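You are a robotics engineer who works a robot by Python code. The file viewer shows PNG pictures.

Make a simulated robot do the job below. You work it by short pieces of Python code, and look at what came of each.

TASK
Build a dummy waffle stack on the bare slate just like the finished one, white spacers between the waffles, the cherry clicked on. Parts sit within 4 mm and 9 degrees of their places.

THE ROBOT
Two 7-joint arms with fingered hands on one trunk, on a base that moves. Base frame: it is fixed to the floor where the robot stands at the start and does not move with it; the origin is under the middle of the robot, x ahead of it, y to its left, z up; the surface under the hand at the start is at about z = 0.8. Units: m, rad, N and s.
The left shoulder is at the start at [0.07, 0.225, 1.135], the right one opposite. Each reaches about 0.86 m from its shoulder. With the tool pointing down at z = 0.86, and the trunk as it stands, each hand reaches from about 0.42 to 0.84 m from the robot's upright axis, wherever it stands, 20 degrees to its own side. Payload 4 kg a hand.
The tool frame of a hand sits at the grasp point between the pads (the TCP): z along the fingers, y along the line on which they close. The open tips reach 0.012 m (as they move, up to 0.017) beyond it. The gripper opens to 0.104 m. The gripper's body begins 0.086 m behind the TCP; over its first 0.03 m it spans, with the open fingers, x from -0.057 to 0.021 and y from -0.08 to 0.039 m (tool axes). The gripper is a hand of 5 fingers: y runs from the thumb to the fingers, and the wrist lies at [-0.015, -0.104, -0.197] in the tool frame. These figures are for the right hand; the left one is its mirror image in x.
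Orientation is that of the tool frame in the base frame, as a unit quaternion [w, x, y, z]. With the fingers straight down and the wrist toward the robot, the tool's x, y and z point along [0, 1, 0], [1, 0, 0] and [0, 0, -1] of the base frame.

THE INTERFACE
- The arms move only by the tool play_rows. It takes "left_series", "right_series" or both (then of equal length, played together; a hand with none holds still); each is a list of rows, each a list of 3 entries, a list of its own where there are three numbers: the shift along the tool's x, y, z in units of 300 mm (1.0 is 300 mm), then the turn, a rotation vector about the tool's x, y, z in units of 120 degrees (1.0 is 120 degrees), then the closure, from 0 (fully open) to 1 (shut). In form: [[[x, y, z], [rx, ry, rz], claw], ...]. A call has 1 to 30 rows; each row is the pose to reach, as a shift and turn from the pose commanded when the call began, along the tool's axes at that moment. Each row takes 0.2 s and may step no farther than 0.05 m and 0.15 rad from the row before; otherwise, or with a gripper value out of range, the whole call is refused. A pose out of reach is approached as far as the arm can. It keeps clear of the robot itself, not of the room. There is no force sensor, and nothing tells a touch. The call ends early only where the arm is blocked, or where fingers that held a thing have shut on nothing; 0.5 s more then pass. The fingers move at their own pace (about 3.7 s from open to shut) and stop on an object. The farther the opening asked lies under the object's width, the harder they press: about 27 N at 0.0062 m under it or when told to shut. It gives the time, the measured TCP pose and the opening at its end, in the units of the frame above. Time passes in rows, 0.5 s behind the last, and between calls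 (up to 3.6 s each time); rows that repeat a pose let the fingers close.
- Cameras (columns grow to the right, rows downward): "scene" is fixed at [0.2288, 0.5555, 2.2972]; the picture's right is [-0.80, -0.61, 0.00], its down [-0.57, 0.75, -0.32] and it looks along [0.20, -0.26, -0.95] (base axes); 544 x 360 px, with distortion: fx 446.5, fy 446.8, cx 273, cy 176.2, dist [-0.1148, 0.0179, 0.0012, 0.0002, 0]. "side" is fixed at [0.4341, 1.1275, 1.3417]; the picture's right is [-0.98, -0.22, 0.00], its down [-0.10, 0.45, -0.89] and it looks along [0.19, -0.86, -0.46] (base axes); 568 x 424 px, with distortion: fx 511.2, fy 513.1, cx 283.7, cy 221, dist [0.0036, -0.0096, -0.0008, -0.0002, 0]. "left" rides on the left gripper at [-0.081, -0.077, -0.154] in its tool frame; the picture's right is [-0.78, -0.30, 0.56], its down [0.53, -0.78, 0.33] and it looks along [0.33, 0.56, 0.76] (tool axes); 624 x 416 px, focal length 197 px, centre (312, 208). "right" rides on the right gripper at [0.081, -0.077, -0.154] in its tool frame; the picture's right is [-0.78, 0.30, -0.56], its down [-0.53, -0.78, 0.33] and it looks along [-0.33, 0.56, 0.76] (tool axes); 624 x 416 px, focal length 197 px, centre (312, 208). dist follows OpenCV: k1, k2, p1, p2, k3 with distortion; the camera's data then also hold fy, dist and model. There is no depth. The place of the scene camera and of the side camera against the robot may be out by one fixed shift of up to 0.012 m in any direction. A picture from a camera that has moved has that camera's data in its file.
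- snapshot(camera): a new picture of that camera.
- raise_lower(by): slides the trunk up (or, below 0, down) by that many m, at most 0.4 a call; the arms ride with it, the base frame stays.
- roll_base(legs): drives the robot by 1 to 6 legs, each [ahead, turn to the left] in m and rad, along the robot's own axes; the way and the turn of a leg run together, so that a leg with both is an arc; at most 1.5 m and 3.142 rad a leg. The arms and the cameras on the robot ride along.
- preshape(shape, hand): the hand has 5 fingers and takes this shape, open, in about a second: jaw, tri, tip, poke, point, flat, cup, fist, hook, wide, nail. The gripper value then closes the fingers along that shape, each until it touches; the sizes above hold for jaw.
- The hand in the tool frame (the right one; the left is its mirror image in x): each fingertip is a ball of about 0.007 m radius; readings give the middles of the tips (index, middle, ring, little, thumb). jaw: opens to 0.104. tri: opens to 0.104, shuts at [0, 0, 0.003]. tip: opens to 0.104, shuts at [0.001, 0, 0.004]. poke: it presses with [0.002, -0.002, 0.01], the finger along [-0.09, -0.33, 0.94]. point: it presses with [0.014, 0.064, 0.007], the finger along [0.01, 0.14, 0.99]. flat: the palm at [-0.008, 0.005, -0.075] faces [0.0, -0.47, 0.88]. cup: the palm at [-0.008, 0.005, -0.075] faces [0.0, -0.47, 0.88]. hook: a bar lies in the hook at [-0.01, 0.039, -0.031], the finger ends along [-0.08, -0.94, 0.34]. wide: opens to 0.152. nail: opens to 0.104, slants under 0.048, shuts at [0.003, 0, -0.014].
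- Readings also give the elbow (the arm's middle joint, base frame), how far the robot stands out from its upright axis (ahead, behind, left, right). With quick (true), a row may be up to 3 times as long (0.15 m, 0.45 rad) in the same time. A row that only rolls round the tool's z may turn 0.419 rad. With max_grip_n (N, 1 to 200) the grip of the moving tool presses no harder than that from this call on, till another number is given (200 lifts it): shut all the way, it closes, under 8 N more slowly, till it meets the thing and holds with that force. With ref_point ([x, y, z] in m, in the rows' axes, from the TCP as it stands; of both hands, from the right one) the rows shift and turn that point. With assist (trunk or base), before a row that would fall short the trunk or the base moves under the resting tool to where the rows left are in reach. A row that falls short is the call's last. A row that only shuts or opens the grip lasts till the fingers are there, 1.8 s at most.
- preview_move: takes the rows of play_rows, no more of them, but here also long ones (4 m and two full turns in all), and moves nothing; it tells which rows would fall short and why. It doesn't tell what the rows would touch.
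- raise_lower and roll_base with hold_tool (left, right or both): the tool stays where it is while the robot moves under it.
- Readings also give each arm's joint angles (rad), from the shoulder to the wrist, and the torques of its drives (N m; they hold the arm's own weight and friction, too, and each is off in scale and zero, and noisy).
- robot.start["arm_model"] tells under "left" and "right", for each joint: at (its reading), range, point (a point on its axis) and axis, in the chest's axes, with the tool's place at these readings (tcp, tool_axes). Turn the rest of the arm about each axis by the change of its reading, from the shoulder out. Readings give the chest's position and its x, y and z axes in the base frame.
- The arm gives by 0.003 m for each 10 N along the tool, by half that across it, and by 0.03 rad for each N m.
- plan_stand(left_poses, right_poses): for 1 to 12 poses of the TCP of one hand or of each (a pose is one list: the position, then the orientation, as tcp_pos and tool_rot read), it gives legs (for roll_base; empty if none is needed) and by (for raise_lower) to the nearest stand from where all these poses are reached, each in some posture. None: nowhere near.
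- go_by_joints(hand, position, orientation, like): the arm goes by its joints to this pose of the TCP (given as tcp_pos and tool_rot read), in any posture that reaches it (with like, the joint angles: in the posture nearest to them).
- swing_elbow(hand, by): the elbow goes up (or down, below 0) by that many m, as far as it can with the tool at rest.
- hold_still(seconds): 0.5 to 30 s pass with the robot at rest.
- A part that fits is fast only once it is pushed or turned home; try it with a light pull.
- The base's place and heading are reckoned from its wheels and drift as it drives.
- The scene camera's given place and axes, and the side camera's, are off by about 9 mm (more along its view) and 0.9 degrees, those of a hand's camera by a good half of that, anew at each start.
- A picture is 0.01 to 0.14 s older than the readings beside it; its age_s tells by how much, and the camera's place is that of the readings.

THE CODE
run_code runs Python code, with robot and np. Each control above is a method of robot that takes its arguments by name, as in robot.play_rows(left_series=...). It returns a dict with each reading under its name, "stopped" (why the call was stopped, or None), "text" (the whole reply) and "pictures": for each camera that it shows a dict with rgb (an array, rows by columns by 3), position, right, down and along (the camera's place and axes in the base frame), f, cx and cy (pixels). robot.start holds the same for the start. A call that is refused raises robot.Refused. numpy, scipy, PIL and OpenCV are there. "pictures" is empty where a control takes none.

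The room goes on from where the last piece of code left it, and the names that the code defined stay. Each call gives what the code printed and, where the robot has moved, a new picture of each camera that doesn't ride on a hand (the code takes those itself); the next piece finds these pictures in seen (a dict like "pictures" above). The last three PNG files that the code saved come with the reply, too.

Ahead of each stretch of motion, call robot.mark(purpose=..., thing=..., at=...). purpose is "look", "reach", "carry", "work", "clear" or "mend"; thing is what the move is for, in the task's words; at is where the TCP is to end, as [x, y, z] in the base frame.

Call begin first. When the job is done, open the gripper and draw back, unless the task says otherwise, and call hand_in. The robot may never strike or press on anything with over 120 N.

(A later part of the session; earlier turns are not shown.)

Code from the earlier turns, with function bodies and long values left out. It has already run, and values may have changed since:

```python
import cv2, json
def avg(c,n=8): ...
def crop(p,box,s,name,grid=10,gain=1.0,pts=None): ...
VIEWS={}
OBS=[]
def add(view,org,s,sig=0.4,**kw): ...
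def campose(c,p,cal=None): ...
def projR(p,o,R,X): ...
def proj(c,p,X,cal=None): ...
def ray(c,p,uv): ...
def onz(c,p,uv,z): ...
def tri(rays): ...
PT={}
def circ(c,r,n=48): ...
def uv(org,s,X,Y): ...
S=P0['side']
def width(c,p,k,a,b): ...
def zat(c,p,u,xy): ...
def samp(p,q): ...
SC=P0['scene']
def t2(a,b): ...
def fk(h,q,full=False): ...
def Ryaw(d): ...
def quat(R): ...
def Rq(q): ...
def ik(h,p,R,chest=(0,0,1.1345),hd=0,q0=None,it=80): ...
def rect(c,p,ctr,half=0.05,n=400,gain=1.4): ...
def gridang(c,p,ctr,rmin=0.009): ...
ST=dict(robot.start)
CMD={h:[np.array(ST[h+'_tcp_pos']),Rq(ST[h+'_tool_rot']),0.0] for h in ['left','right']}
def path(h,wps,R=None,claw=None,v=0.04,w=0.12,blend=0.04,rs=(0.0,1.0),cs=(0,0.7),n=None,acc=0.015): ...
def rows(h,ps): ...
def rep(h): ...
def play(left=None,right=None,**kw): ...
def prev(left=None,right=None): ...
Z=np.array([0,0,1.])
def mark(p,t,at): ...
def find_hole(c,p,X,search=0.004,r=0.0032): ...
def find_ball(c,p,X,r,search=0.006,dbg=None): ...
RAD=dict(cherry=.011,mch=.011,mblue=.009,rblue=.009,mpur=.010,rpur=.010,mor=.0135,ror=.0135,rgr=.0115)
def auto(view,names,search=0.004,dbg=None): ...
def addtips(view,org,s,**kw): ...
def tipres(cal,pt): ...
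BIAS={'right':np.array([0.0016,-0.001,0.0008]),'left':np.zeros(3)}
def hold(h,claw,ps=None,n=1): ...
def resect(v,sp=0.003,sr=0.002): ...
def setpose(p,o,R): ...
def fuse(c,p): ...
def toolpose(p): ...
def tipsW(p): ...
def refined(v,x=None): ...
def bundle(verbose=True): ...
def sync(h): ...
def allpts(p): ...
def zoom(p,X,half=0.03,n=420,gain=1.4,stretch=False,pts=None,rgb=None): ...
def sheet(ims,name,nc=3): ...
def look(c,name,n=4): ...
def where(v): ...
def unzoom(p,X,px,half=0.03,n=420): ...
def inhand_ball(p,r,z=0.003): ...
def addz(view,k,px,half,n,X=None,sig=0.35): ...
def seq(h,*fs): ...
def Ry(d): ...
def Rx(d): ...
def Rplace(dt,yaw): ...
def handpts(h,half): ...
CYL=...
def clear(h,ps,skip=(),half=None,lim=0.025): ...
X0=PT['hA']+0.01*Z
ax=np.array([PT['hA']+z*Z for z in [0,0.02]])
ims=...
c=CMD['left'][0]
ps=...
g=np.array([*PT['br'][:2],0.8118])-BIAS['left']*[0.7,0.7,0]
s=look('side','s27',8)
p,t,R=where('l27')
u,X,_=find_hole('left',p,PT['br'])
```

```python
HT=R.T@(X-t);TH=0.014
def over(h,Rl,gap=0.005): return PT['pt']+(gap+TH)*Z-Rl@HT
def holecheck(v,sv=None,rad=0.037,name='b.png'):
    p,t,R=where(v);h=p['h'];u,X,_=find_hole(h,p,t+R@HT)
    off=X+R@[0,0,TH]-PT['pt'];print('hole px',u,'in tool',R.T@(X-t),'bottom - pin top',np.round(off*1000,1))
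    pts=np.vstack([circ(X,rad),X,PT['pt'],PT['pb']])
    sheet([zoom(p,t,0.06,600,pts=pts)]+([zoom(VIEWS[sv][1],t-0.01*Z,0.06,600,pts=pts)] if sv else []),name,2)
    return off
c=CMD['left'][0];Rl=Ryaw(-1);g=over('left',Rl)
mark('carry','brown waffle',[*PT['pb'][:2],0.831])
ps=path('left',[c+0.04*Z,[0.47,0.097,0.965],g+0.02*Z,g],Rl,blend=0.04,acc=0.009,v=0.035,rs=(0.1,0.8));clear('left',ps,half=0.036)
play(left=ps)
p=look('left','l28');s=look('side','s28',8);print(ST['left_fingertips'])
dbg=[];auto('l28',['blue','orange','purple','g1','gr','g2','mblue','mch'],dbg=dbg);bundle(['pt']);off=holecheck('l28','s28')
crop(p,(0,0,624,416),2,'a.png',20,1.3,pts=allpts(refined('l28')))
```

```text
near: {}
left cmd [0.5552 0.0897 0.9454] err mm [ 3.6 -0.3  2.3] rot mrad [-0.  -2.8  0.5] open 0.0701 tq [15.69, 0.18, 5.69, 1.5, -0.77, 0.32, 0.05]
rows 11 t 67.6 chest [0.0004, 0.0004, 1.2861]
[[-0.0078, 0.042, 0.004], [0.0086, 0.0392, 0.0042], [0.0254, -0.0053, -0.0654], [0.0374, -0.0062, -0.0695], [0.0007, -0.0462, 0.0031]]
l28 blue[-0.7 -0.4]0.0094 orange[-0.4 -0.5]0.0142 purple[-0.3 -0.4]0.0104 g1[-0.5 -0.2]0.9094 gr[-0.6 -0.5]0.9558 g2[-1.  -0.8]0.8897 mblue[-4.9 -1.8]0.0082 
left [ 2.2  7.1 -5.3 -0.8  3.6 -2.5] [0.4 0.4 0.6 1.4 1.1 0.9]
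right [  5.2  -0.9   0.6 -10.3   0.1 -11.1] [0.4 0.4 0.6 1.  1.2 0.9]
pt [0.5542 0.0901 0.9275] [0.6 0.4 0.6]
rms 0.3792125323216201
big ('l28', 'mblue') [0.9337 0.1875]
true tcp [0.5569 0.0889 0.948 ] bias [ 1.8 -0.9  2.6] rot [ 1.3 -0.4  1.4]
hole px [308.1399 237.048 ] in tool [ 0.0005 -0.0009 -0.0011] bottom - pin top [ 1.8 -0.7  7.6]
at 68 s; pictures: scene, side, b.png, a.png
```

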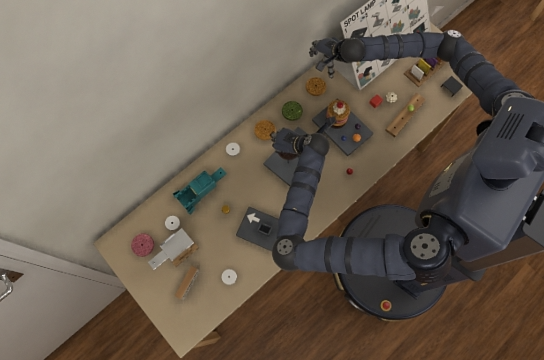

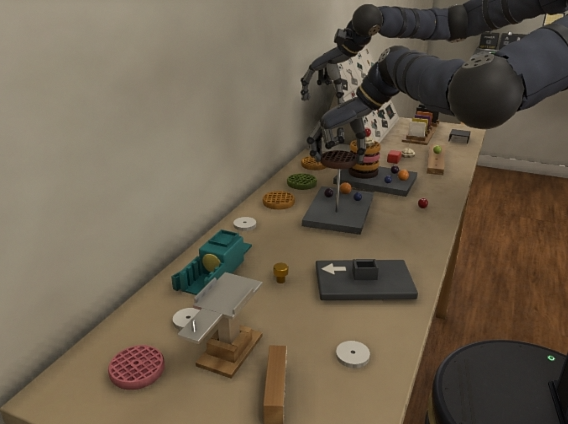

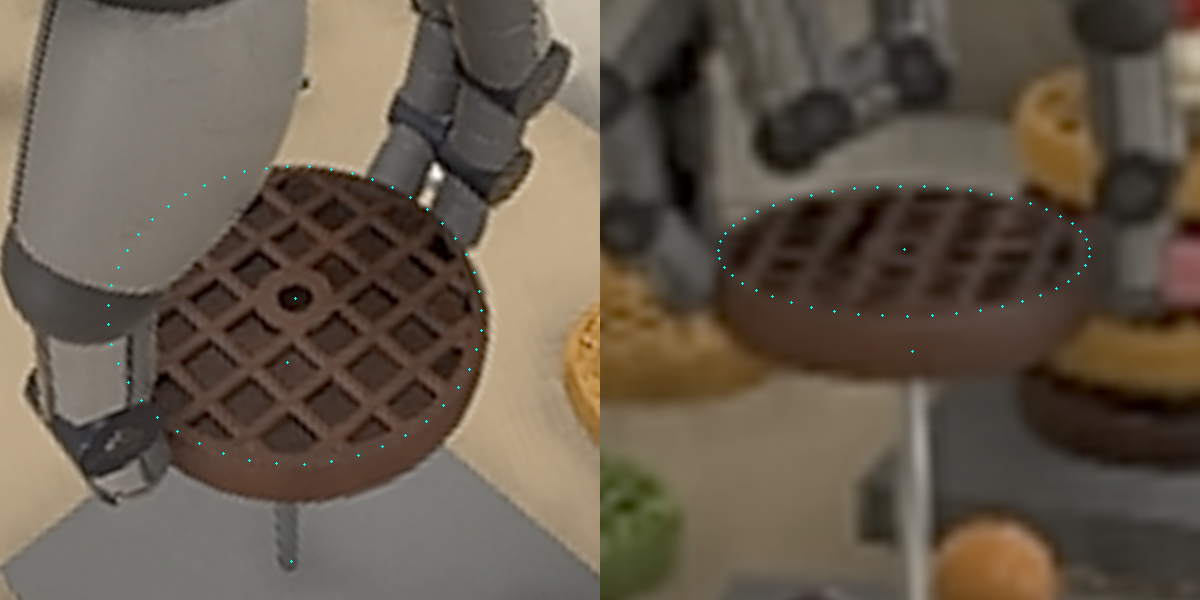

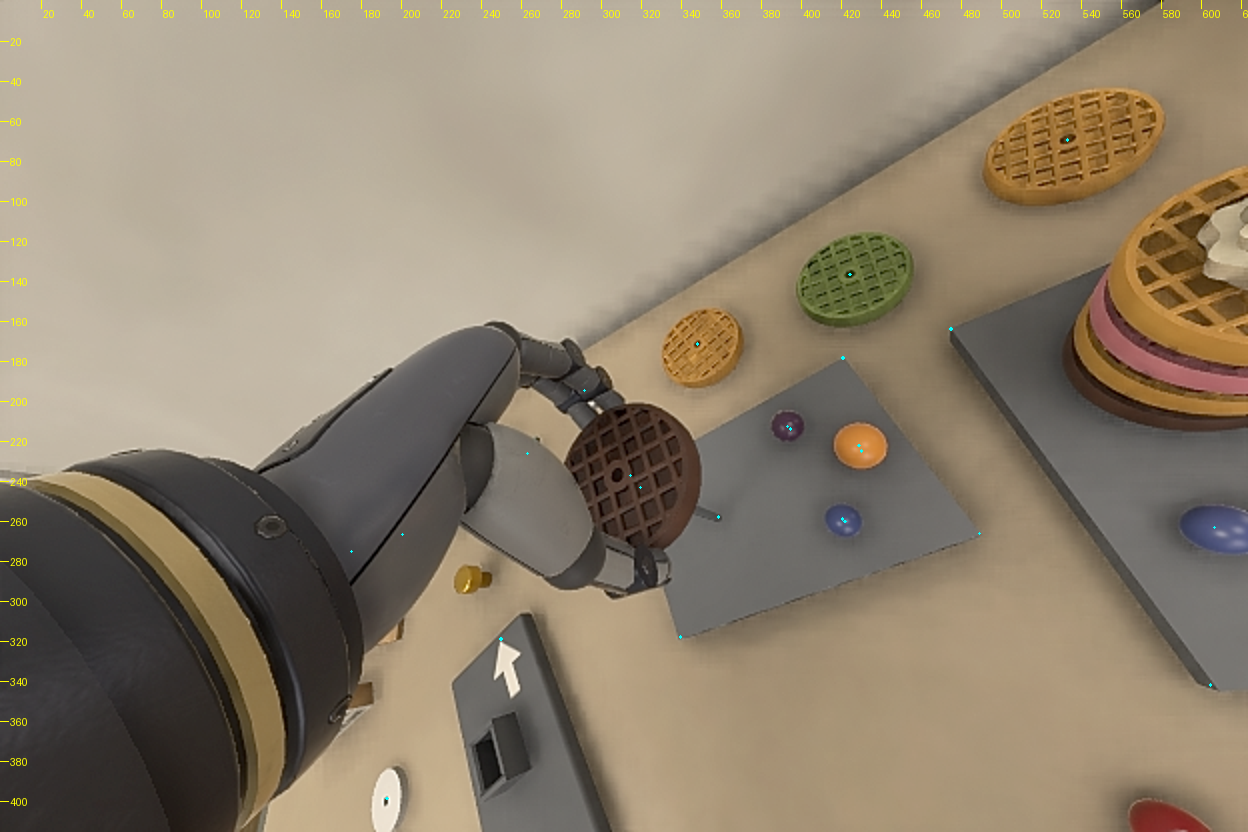

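```python
def drop(*a): OBS[:]=[o for o in OBS if o[:2] not in a]
pr=refined('l28');tt,_=toolpose(pr)
OBS.append(('l28','pb',unzoom(pr,tt,(287,562),0.06,600),0.35))
drop(('l28','mblue'));auto('l28',['sp3']);bundle(['pt']);off=holecheck('l28','s28')
def thread(h,off,depth,k=0.9):
    c=CMD[h][0];e=c-off*[k,k,1]
    play(**{h:[[c+(e-c)*[1,1,0.45],CMD[h][1],1.0],[e,CMD[h][1],1.0]]+[[e-z*Z,CMD[h][1],1.0] for z in np.linspace(0,depth,int(np.ceil(depth/0.0035))+1)[1:]]})
thread('left',off,0.006)
p=look('left','l29');s=look('side','s29',8)
auto('l29',['blue','orange','purple','g1','gr','g2','sp3']);bundle(False);off=holecheck('l29','s29')
```

```text
l28 sp3[0.1 0.2]1.0000 
left [ 2.3  7.3 -5.1  0.   3.3 -2.6] [0.4 0.4 0.6 1.3 1.1 0.9]
right [  5.1  -1.1   0.5 -10.6   0.4 -11. ] [0.4 0.4 0.6 1.  1.2 0.9]
pt [0.5543 0.0902 0.9276] [0.6 0.4 0.6]
rms 0.33560478178148007
true tcp [0.5578 0.0889 0.9469] bias [ 2.7 -0.9  1.5] rot [ 1.5 -1.3  0.2]
hole px [308.1376 237.0487] in tool [ 0.0005 -0.0009 -0.0011] bottom - pin top [ 2.6 -0.8  6.4]
left cmd [0.5528 0.0905 0.933 ] err mm [ 2.6 -0.1  0.5] rot mrad [-1.5 -4.2  0.5] open 0.0701 tq [14.45, 0.28, 5.07, 2.14, -0.17, -0.06, -0.08]
rows 4 t 68.7 chest [0.0006, 0.0002, 1.2861]
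l29 blue[ 0.9 -1. ]0.0093 orange[ 1.3 -1.2]0.0140 purple[ 0.9 -1.1]0.0104 g1[ 0.4 -0.8]0.9576 gr[ 0.8 -1.2]0.9569 g2[ 1.1 -1.7]0.8904 sp3[ 0.6 -0.4]0.8846 
true tcp [0.5548 0.0909 0.9335] bias [2.  0.4 0.4] rot [ 1.2 -2.6  0.9]
hole px [307.9172 236.7416] in tool [ 0.0006 -0.0005 -0.0011] bottom - pin top [-0.   1.4 -7. ]
at 69 s; pictures: scene, side, b.png
```

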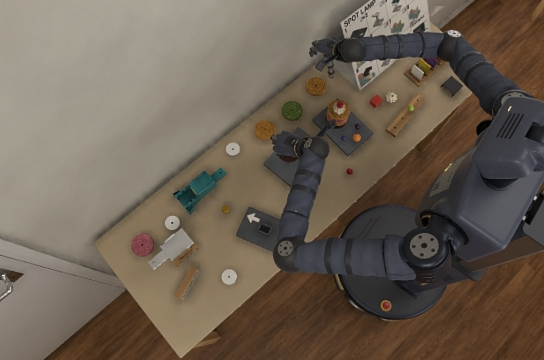

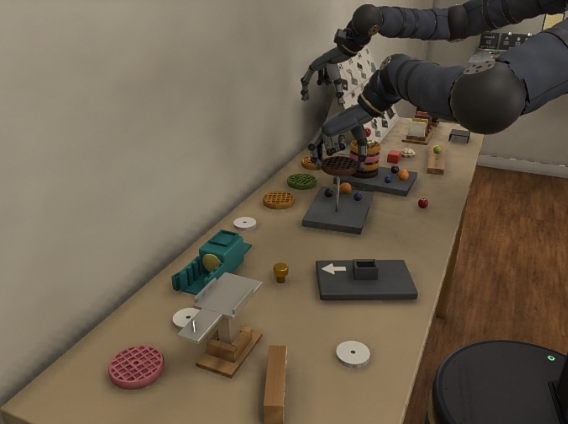

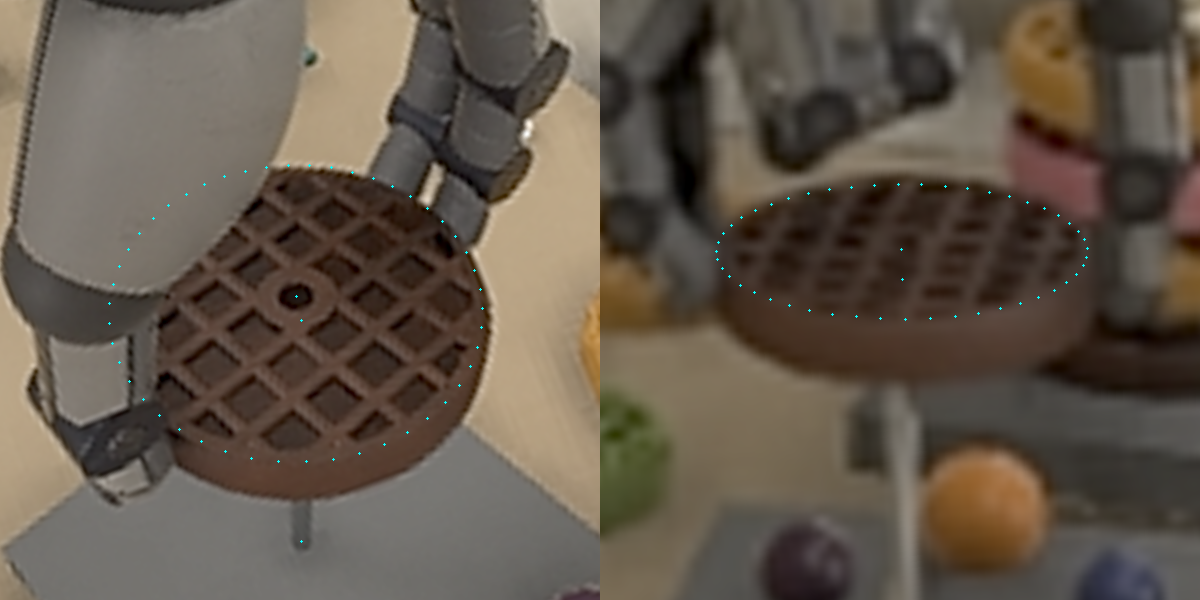

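```python
c=CMD['left'][0];e=np.array([c[0],c[1]-0.001,0.859])
play(left=path('left',[c+[0,-0.001,-0.005],e],acc=0.005,v=0.014,blend=0.002))
p=look('left','l30');s=look('side','s30',8)
auto('l30',['blue','orange','purple','g1','gr','sp3']);bundle(False);off=holecheck('l30','s30')
pr,t,R=where('l30')
sheet([zoom(pr,t+0.04*Z,0.08,600,pts=PT['pt']),zoom(s,t+0.04*Z,0.08,600,pts=PT['pt'],gain=1.9)],'a.png',2)
```

```text
left cmd [0.5528 0.0895 0.859 ] err mm [ 2.2  0.3 -0.8] rot mrad [-0.  -2.8  0.5] open 0.0702 tq [14.51, -0.44, 4.3, 2.33, -0.23, 0.27, -0.03]
rows 8 t 70.6 chest [0.0005, 0.0003, 1.2859]
l30 blue[0.5 0.5]0.0092 orange[0.8 0.6]0.0140 purple[0.7 0.4]0.0103 g1[0.9 0.6]0.9559 gr[0.5 1.2]0.9159 
true tcp [0.5546 0.0901 0.8591] bias [1.8 0.6 0.1] rot [ 1.3 -2.6  1.7]
hole px [307.5192 235.9386] in tool [ 0.0008  0.0006 -0.0011] bottom - pin top [  0.8   0.8 -81.3]
true tcp [0.5546 0.0901 0.8591] bias [1.8 0.6 0.1] rot [ 1.3 -2.6  1.7]
at 71 s; pictures: scene, side, b.png, a.png
```

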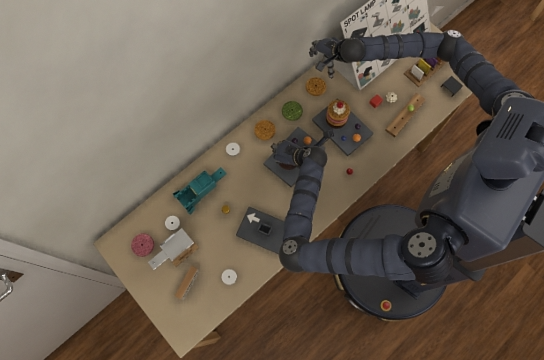

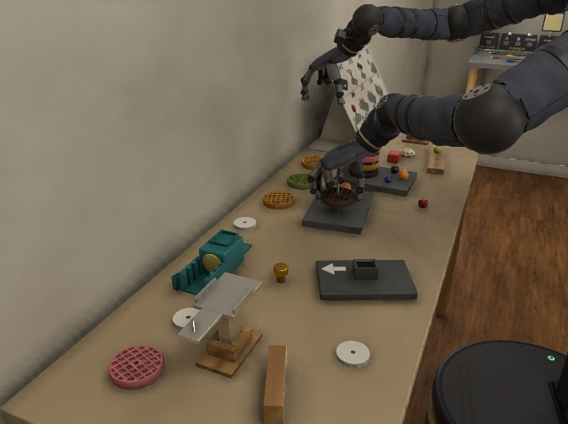

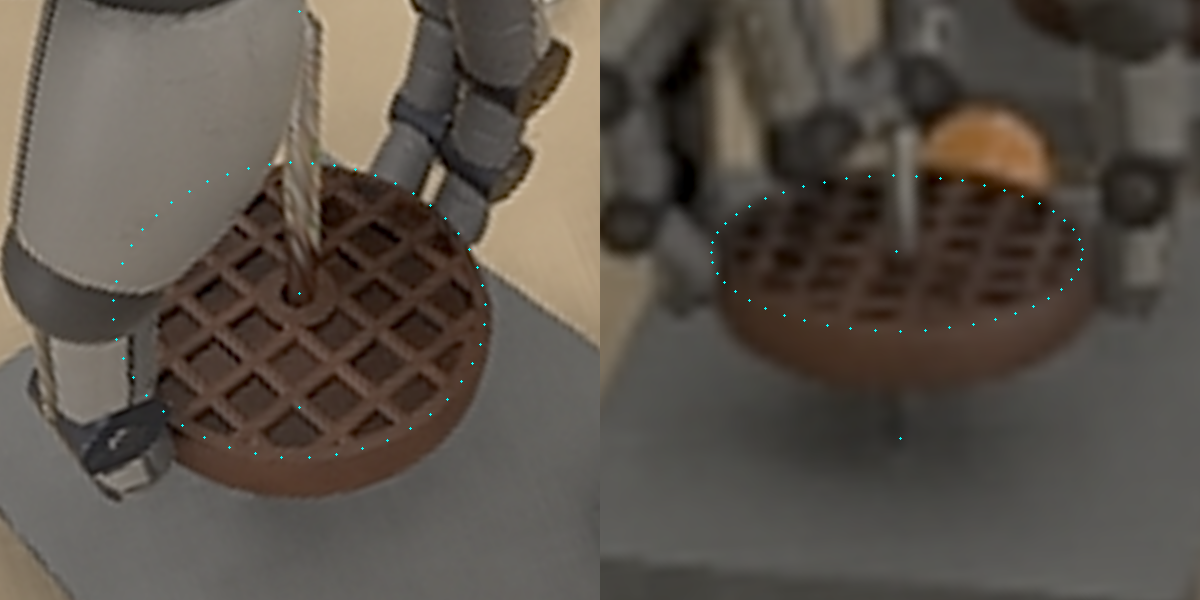

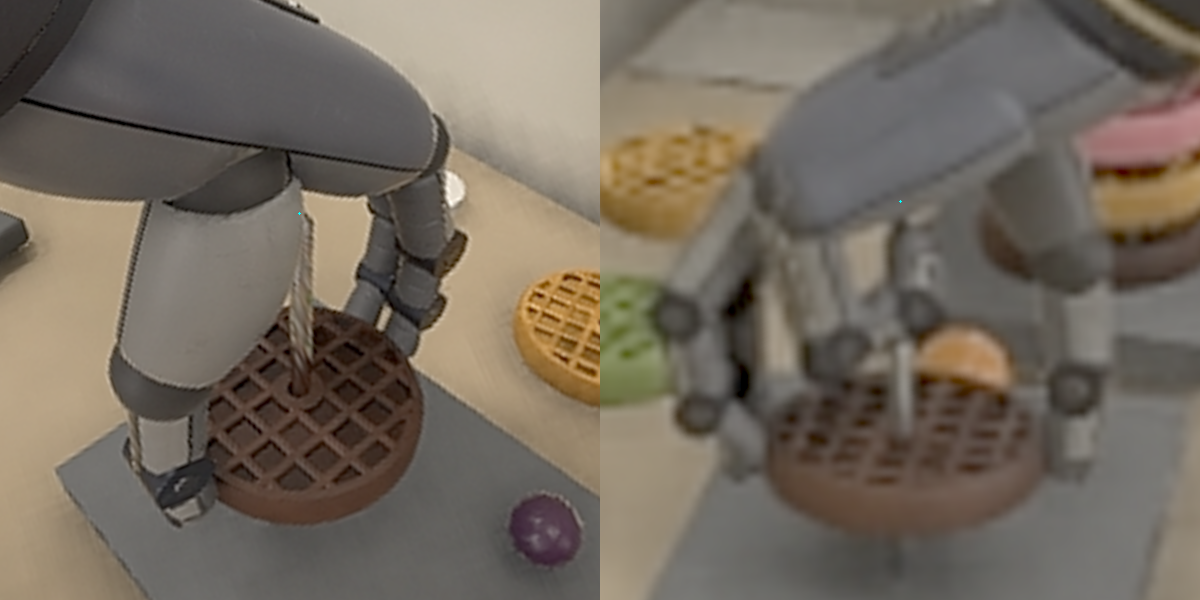

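```python
c=CMD['left'][0]-0.005*Z
mark('clear','brown waffle',c)
play(left=hold('left',0.2,path('left',[c])))
p=look('left','l31');s=look('side','s31',8)
auto('l31',['blue','orange','purple','g1','gr']);bundle(False);pr,t,R=where('l31')
X=PT['pb']+0.014*Z;pts=circ(X,0.037)
sheet([zoom(pr,X,0.07,600,pts=pts),zoom(s,X,0.07,600,pts=pts)],'b.png',2)
g=np.array([*PT['sp3'][:2],0.835])
ps=path('left',[c+[0,0.01,0.06],[0.53,0.22,0.94],g+0.06*Z,g],Ryaw(20),0.42,rs=(0.25,0.9),cs=(0.3,0.8),blend=0.06,acc=0.012)
clear('left',ps);prev(left=ps)
```

```text
left cmd [0.5528 0.0895 0.854 ] err mm [-0.3  0.3 -2.1] rot mrad [-0.  -2.8  0.5] open 0.0831 tq [16.1, -0.6, 5.21, 1.89, -0.63, 0.1, 0.04]
rows 2 t 72.1 chest [0.0002, 0.0003, 1.2859]
l31 blue[1.3 0.5]0.0093 orange[1.7 0.1]0.0142 purple[1. 0.]0.0105 g1[ 0.5 -0.1]0.9030 gr[ 1.1 -0.4]0.9268 
true tcp [0.5526 0.0899 0.8527] bias [-0.2  0.4 -1.3] rot [ 0.9 -2.1  0.9]
near: {'pin': (0.0135, 0, 8)}
16 every row is in reach
left fingertips at the last pose, as now bent (base frame): [[0.519, 0.535, 0.831], [0.514, 0.552, 0.831], [0.455, 0.548, 0.891], [0.45, 0.559, 0.899], [0.425, 0.51, 0.832]]
at 72 s; pictures: scene, side, b.png
```

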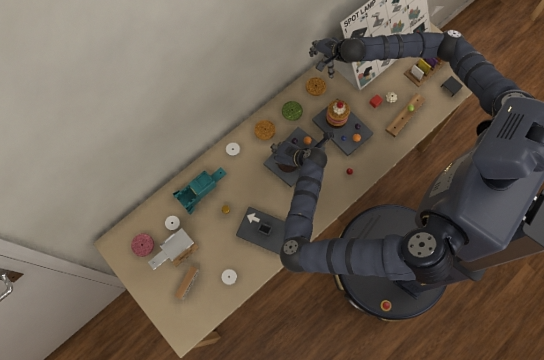

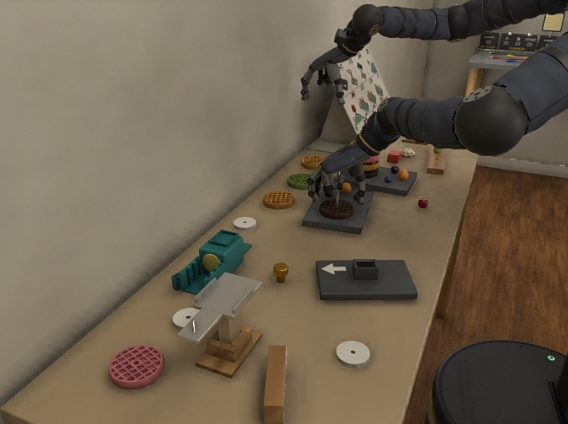

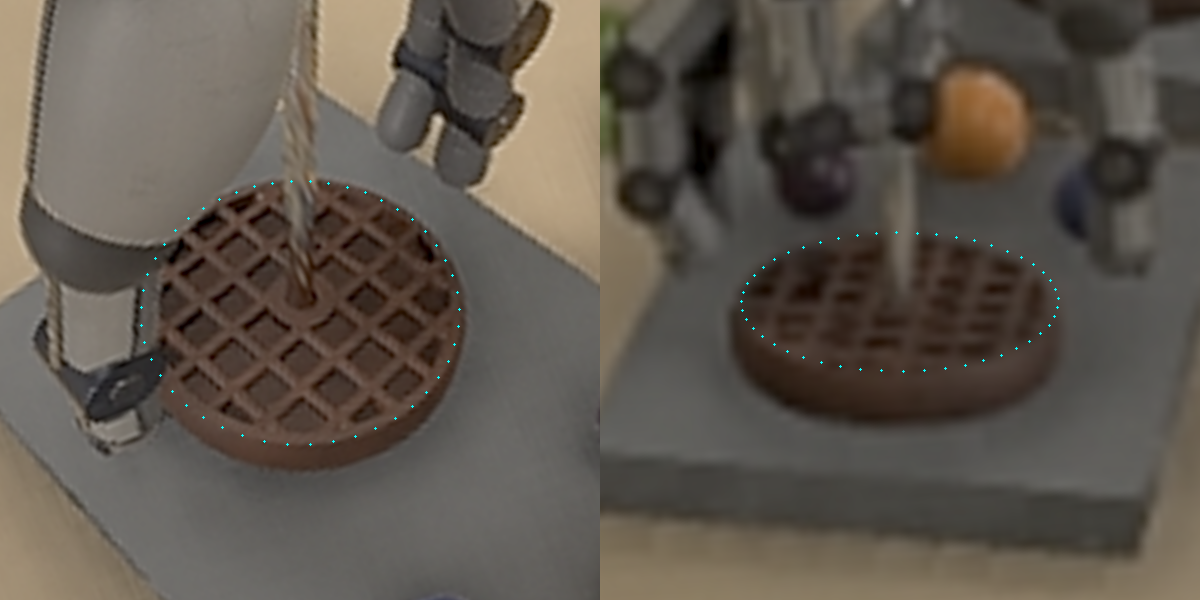

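```python
mark('reach','white spacer',g)
play(left=ps)
p=look('left','l32');s=look('side','s32',8);print(ST['left_fingertips'])
crop(p,(0,0,624,416),2,'a.png',20,1.3,pts=allpts(p))
t,R=toolpose(p)
sheet([zoom(p,t-0.01*Z,0.06,600,pts=np.vstack([tipsW(p),PT['sp3']])),zoom(s,t-0.01*Z,0.06,600,pts=np.vstack([tipsW(p),PT['sp3']]))],'b.png',2)
```

```text
left cmd [0.4701 0.5263 0.835 ] err mm [-1.4 -0.7  1.3] rot mrad [-2.8 -0.5 -3.7] open 0.0627 tq [8.61, 6.08, 5.2, 0.35, -0.24, 0.22, 0.01]
rows 16 t 75.9 chest [0.0001, 0.0006, 1.2848]
[[-0.009, 0.037, 0.0042], [0.0088, 0.0373, 0.0036], [0.0252, -0.0074, -0.0545], [0.037, -0.0084, -0.0613], [0.0002, -0.0378, 0.0042]]
at 76 s; pictures: scene, side, a.png, b.png
```

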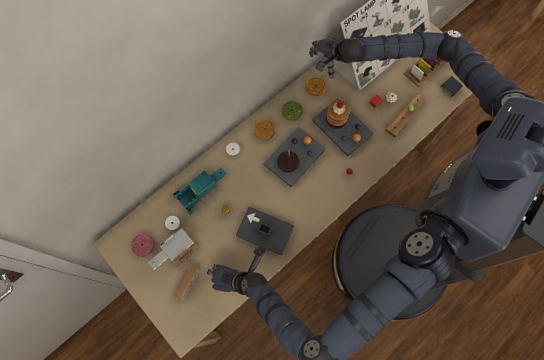

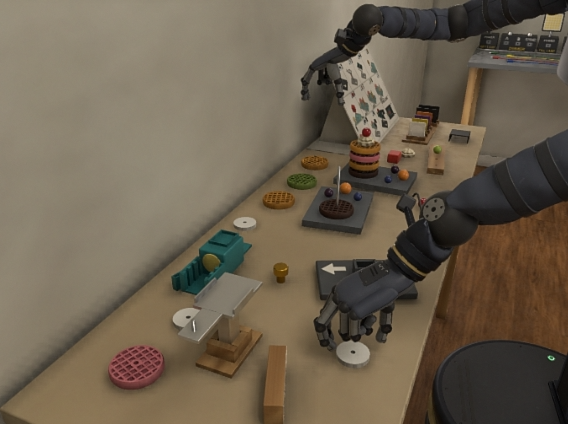

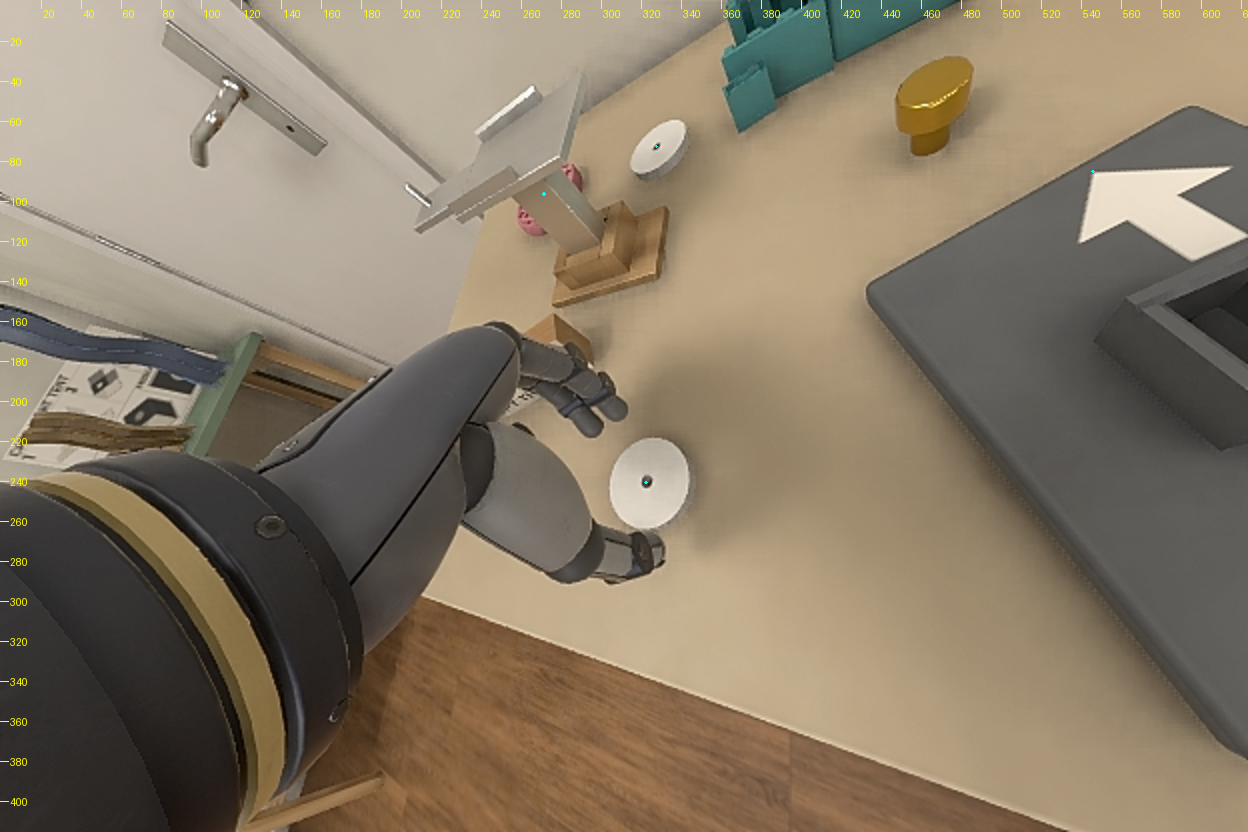

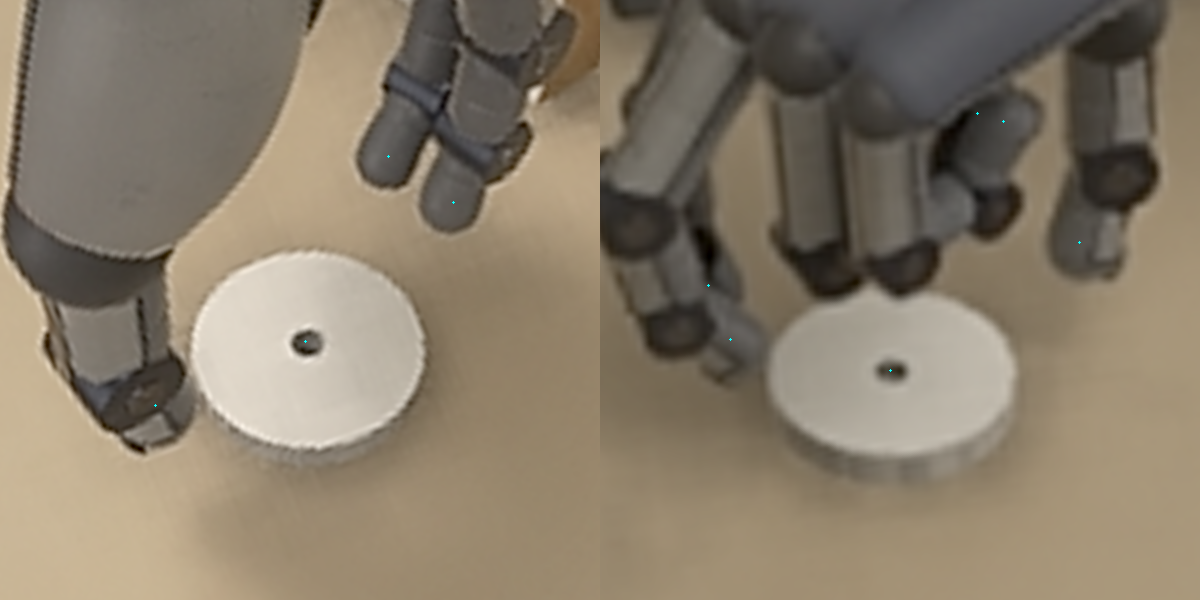

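```python
X0=t-0.01*Z
addz('l32','sp3',(307,343),0.06,600,X0);addz('s32','sp3',(891,370),0.06,600,X0);auto('l32',['sp2']);add('l32',(0,0),2,0.8,arrow=(1093,172))
bundle(['sp3','sp2','pink']);p,t,R=where('l32')
print('plate corner',tri([ray('left',p,uv((0,0),2,581,72)),ray('side',S,uv((90,200),3.6,488,260)),ray('scene',SC,uv((90,130),6,551,589))]),'rail',tri([ray('left',p,uv((0,0),2,533,87)),ray('side',S,uv((90,200),3.6,450,280))]),tri([ray('left',p,uv((0,0),2,475,133)),ray('side',S,uv((90,200),3.6,376,350))]))
g=np.array([*PT['sp3'][:2],0.8108])-BIAS['left']*[0.5,0.5,0.6]
mark('reach','white spacer',g)
play(left=hold('left',1.0,path('left',[g],acc=0.006)),max_grip_n=4)
p=look('left','l33');s=look('side','s33',8);print(ST['left_fingertips'])
auto('l33',['sp2']);bundle(False);p,t,R=where('l33')
def find_hole(c,p,X,search=0.004,r=0.0032,lo_=0.12,hi_=0.35):
    n=81;half=0.012;g=np.linspace(half,-half,n);GX,GY=np.meshgrid(g,g,indexing='ij')
    a=rect(c,p,X,half,n,1.0).astype(float).sum(2)
    b=cv2.GaussianBlur(a,(0,0),r/2/(2*half/n));b[np.hypot(GX,GY)>search]=1e9
    i=np.unravel_index(b.argmin(),b.shape);x,y=GX[i],GY[i]
    for it in range(5):
        d=np.hypot(GX-x,GY-y);bg=np.median(a[(d>r*1.35)&(d<r*1.75)]);lo=a[d<r].min()
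        w=np.clip(((bg-a)/(bg-lo+1e-6)-lo_)/(hi_-lo_),0,1)*(d<r*1.5);x,y=(w*GX).sum()/w.sum(),(w*GY).sum()/w.sum()
    Xn=np.array(X)+[x,y,0];return proj(c,p,Xn)[0],Xn,(bg-lo)/bg
u,X,_=find_hole('left',p,PT['sp3']);print('hole',u,X-PT['sp3'],'in tool',R.T@(X-t),'side',find_hole('side',s,PT['sp3'])[1]-PT['sp3'])
sheet([zoom(p,t,0.05,600,pts=np.vstack([tipsW(p),circ(X,0.025)])),zoom(s,t,0.05,600,pts=np.vstack([tipsW(p),circ(X,0.025)]))],'b.png',2)
```

```text
l32 sp2[-0.   0.1]0.9948 
left [ 2.1  7.3 -5.   0.4  3.5 -2.4] [0.4 0.3 0.6 1.1 1.  0.9]
right [  5.2  -1.1   0.6 -10.8   0.5 -10.9] [0.4 0.3 0.6 1.  1.2 0.8]
pink [0.771  0.625  0.8138] [1.2 1.2 0.6]
sp2 [0.7412 0.5048 0.8081] [0.9 0.7 0.7]
sp3 [0.4703 0.5261 0.808 ] [0.6 0.7 0.7]
rms 0.336068679883221
true tcp [0.4682 0.5253 0.8362] bias [-1.9 -1.   1.2] rot [-3.8  0.8 -3.8]
plate corner [0.6727 0.502  0.9037] rail [0.679  0.5312 0.9115] [0.6895 0.5847 0.9119]
left cmd [0.4712 0.5266 0.8101] err mm [-1.   0.2  2.4] rot mrad [-2.8 -0.5 -3.7] open 0.0551 tq [7.9, 5.67, 3.22, -0.2, -0.07, 0.08, -0.02]
rows 5 t 77.7 chest [-0.0004, -0.0002, 1.2846]
[[-0.0091, 0.0335, 0.0038], [0.0093, 0.0316, 0.003], [0.0251, -0.0072, -0.0602], [0.0357, -0.0087, -0.0658], [-0.0001, -0.0359, 0.0029]]
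l33 sp2[-0.  0.]1.0000 
true tcp [0.4708 0.5258 0.8122] bias [-0.5 -0.8  2.1] rot [-2.9  0.1 -3.3]
hole [311.3731 237.4318] [ 0.0004 -0.0003  0.    ] in tool [ 0.     -0.0002  0.0042] side [ 0.0007 -0.0017  0.    ]
at 78 s; pictures: scene, side, b.png
```

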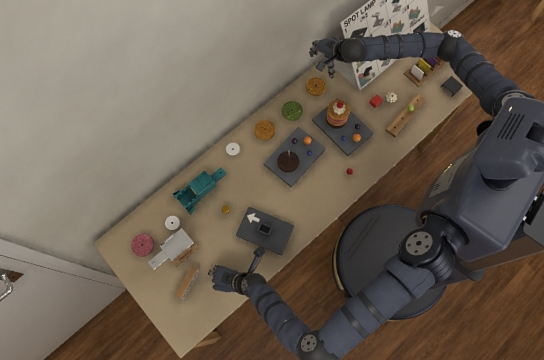

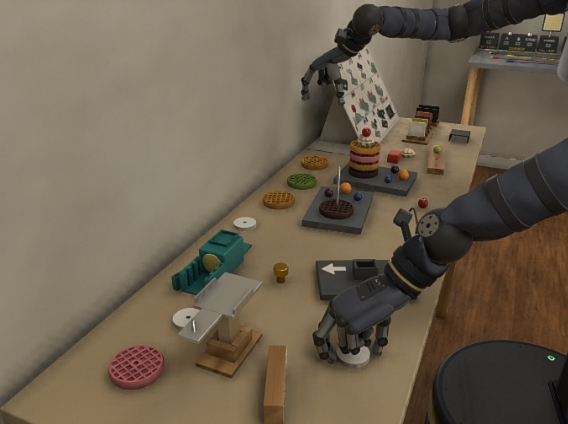

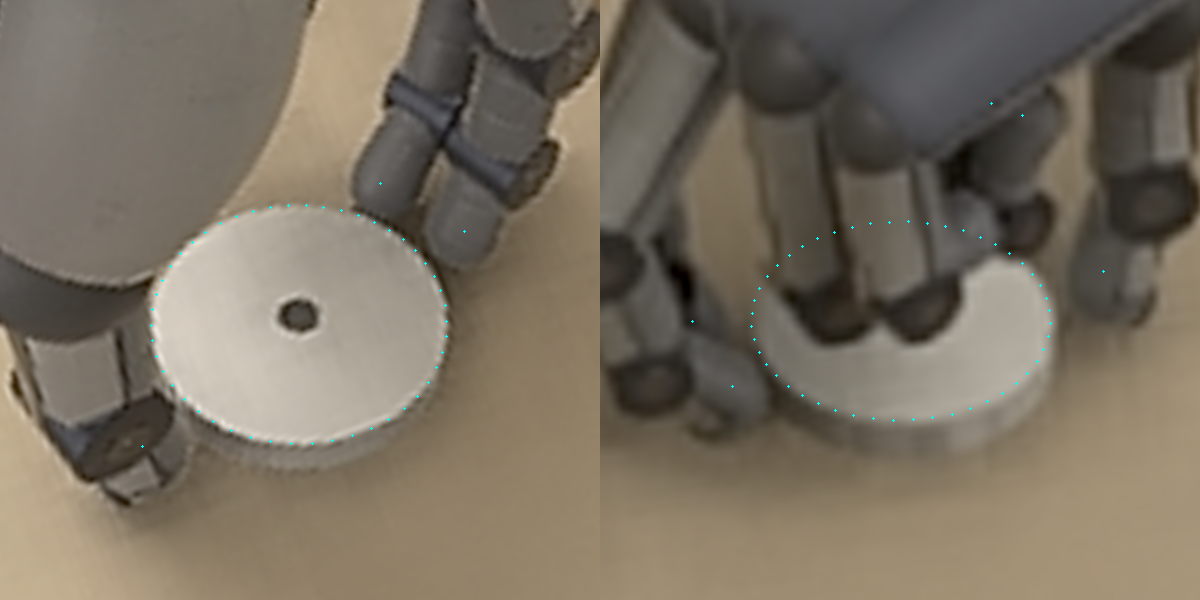

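```python
play(left=hold('left',1.0,path('left',[CMD['left'][0]+0.0013*Z]),n=3),max_grip_n=6)
p=look('left','l34');s=look('side','s34',8);print(ST['left_fingertips'])
auto('l34',['sp2']);bundle(False);p,t,R=where('l34')
u,X,_=find_hole('left',p,PT['sp3']);print('hole',u,X-PT['sp3'],'in tool',R.T@(X-t))
sheet([zoom(p,t,0.05,600,pts=np.vstack([tipsW(p),circ(X,0.025)])),zoom(s,t,0.05,600,pts=np.vstack([tipsW(p),circ(X,0.025)]))],'b.png',2)
```

```text
left cmd [0.4712 0.5266 0.8114] err mm [ 0.5  0.1 -0.3] rot mrad [-1.6  1.1 -3.7] open 0.0428 tq [9.33, 5.83, 4.6, -0.08, -0.07, 0.14, -0.05]
rows 4 t 78.7 chest [0.0003, 0.0009, 1.2853]
[[-0.0083, 0.0282, 0.0038], [0.0088, 0.0273, 0.0042], [0.0254, -0.0053, -0.0655], [0.0369, -0.0063, -0.0702], [-0.0003, -0.0299, 0.0028]]
l34 sp2[-0.1  0.8]1.0000 
true tcp [0.4716 0.5262 0.8121] bias [ 0.4 -0.4  0.7] rot [-2.7  1.  -3.6]
hole [312.0227 237.2475] [ 0.0013 -0.0008  0.    ] in tool [-0.0008 -0.0004  0.0041]
at 79 s; pictures: scene, side, b.png
```

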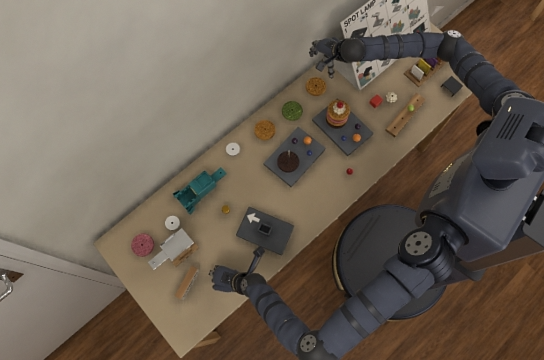

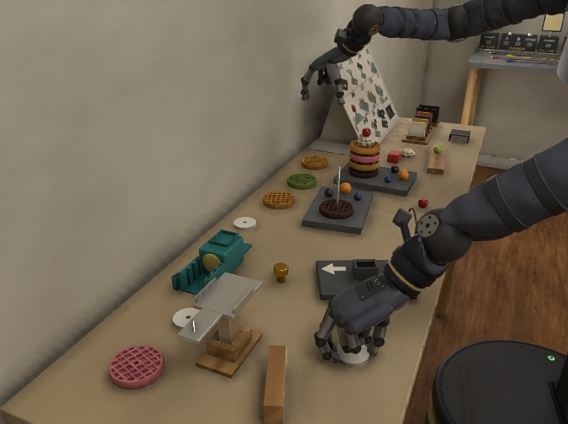

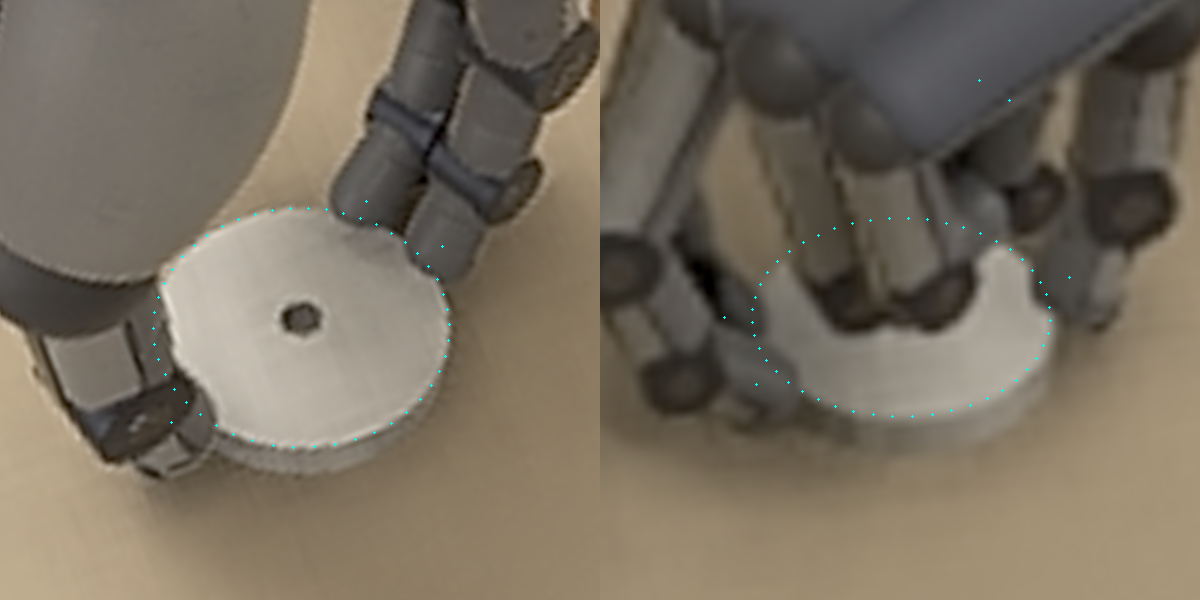

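```python
HT=R.T@(X-t);TH=0.008
mark('carry','white spacer',[*PT['pb'][:2],0.855])
play(left=path('left',[CMD['left'][0]+0.025*Z],acc=0.004),max_grip_n=4)
p=look('left','l35');s=look('side','s35',8);print(ST['left_fingertips'])
auto('l35',['sp2']);bundle(False);p,t,R=where('l35')
u,X,_=find_hole('left',p,t+R@HT);print('hole',u,'in tool',R.T@(X-t))
sheet([zoom(p,t,0.05,600,pts=np.vstack([tipsW(p),circ(X,0.025)])),zoom(s,t,0.05,600,pts=np.vstack([tipsW(p),circ(X,0.025)]))],'b.png',2)
```

```text
left cmd [0.4712 0.5266 0.8364] err mm [0.3 0.  0.8] rot mrad [-1.6  1.1 -3.7] open 0.0416 tq [9.43, 5.61, 5.04, -0.14, -0.16, 0.26, -0.03]
rows 5 t 80.0 chest [0.0003, 0.001, 1.2853]
[[-0.0089, 0.0277, 0.0034], [0.0088, 0.0273, 0.0042], [0.0251, -0.0048, -0.0627], [0.037, -0.006, -0.0686], [0.0002, -0.0313, 0.0033]]
l35 sp2[-0.7 -0.3]0.9869 
true tcp [0.4708 0.5266 0.8363] bias [-0.4  0.1 -0. ] rot [-2.6  2.  -3.4]
hole [312.4625 237.3429] in tool [-0.0012 -0.0008  0.0041]
at 80 s; pictures: scene, side, b.png
```

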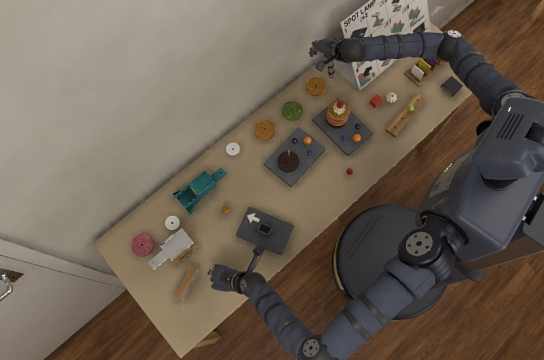

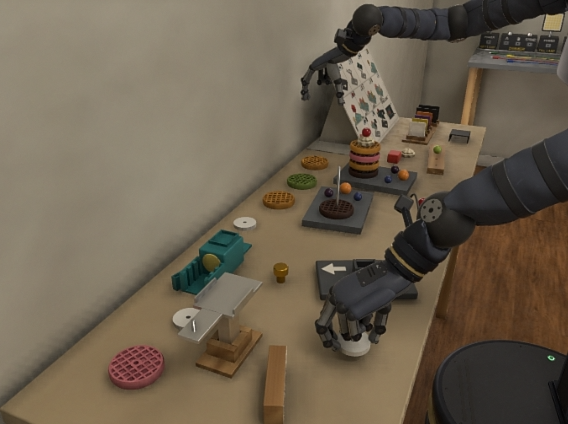

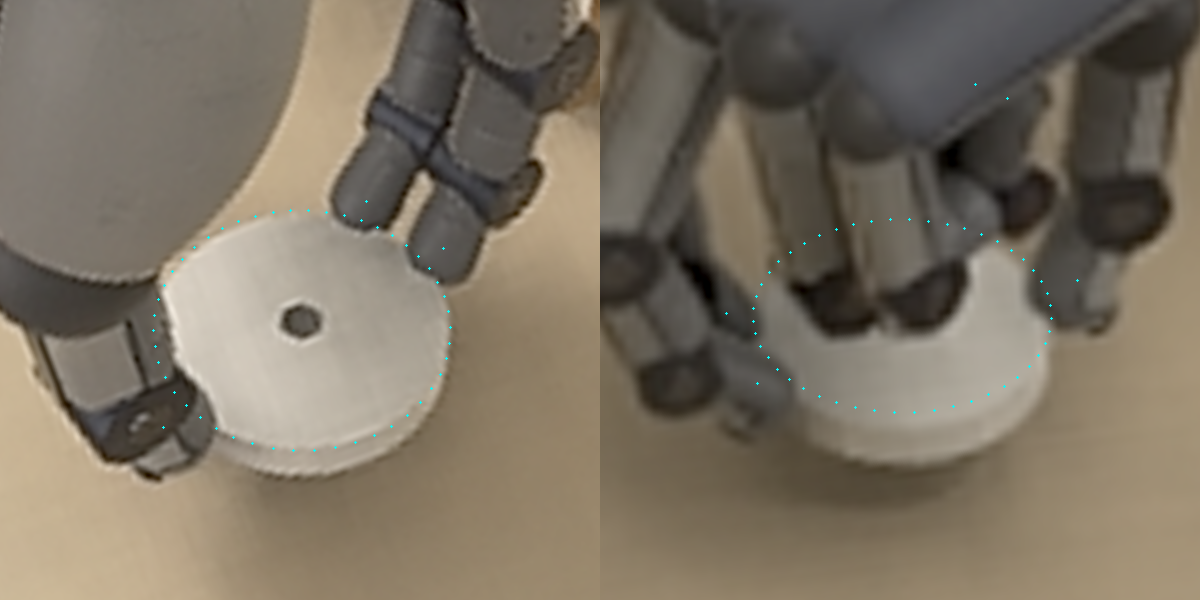

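```python
play(left=path('left',[CMD['left'][0]+[0.008,-0.04,0.012]],acc=0.005),max_grip_n=2.5)
p=look('left','l36');s=look('side','s36',8);print(ST['left_fingertips'])
auto('l36',['sp2']);bundle(False);p,t,R=where('l36')
u,X,_=find_hole('left',p,t+R@HT);print('hole',u,'in tool',R.T@(X-t))
sheet([zoom(p,t,0.05,600,pts=np.vstack([tipsW(p),circ(X,0.025)])),zoom(s,t,0.05,600,pts=np.vstack([tipsW(p),circ(X,0.025)]))],'b.png',2)
def raw(v,box=(275,195,355,285),s=5): return cv2.resize(VIEWS[v][1]['rgb'][box[1]:box[3],box[0]:box[2]],None,fx=s,fy=s,interpolation=cv2.INTER_CUBIC)
sheet([raw(v) for v in ['l34','l35','l36']],'a.png')
```

```text
left cmd [0.4792 0.4866 0.8484] err mm [1.3 0.8 0.4] rot mrad [-1.1 -1.6 -3.7] open 0.043 tq [9.31, 5.46, 4.9, 0.14, -0.24, 0.17, -0.03]
rows 5 t 81.3 chest [0.0004, 0.001, 1.2854]
[[-0.0089, 0.0277, 0.0034], [0.0088, 0.0273, 0.0042], [0.0252, -0.0062, -0.0605], [0.0359, -0.007, -0.0662], [0.0002, -0.0313, 0.0033]]
l36 sp2[ 0.3 -0.8]0.9880 
true tcp [0.4797 0.4876 0.8485] bias [0.5 1.  0.2] rot [-1.8  0.7 -3.3]
hole [312.2811 237.6416] in tool [-0.0009 -0.0009  0.0041]
at 81 s; pictures: scene, side, b.png, a.png
```

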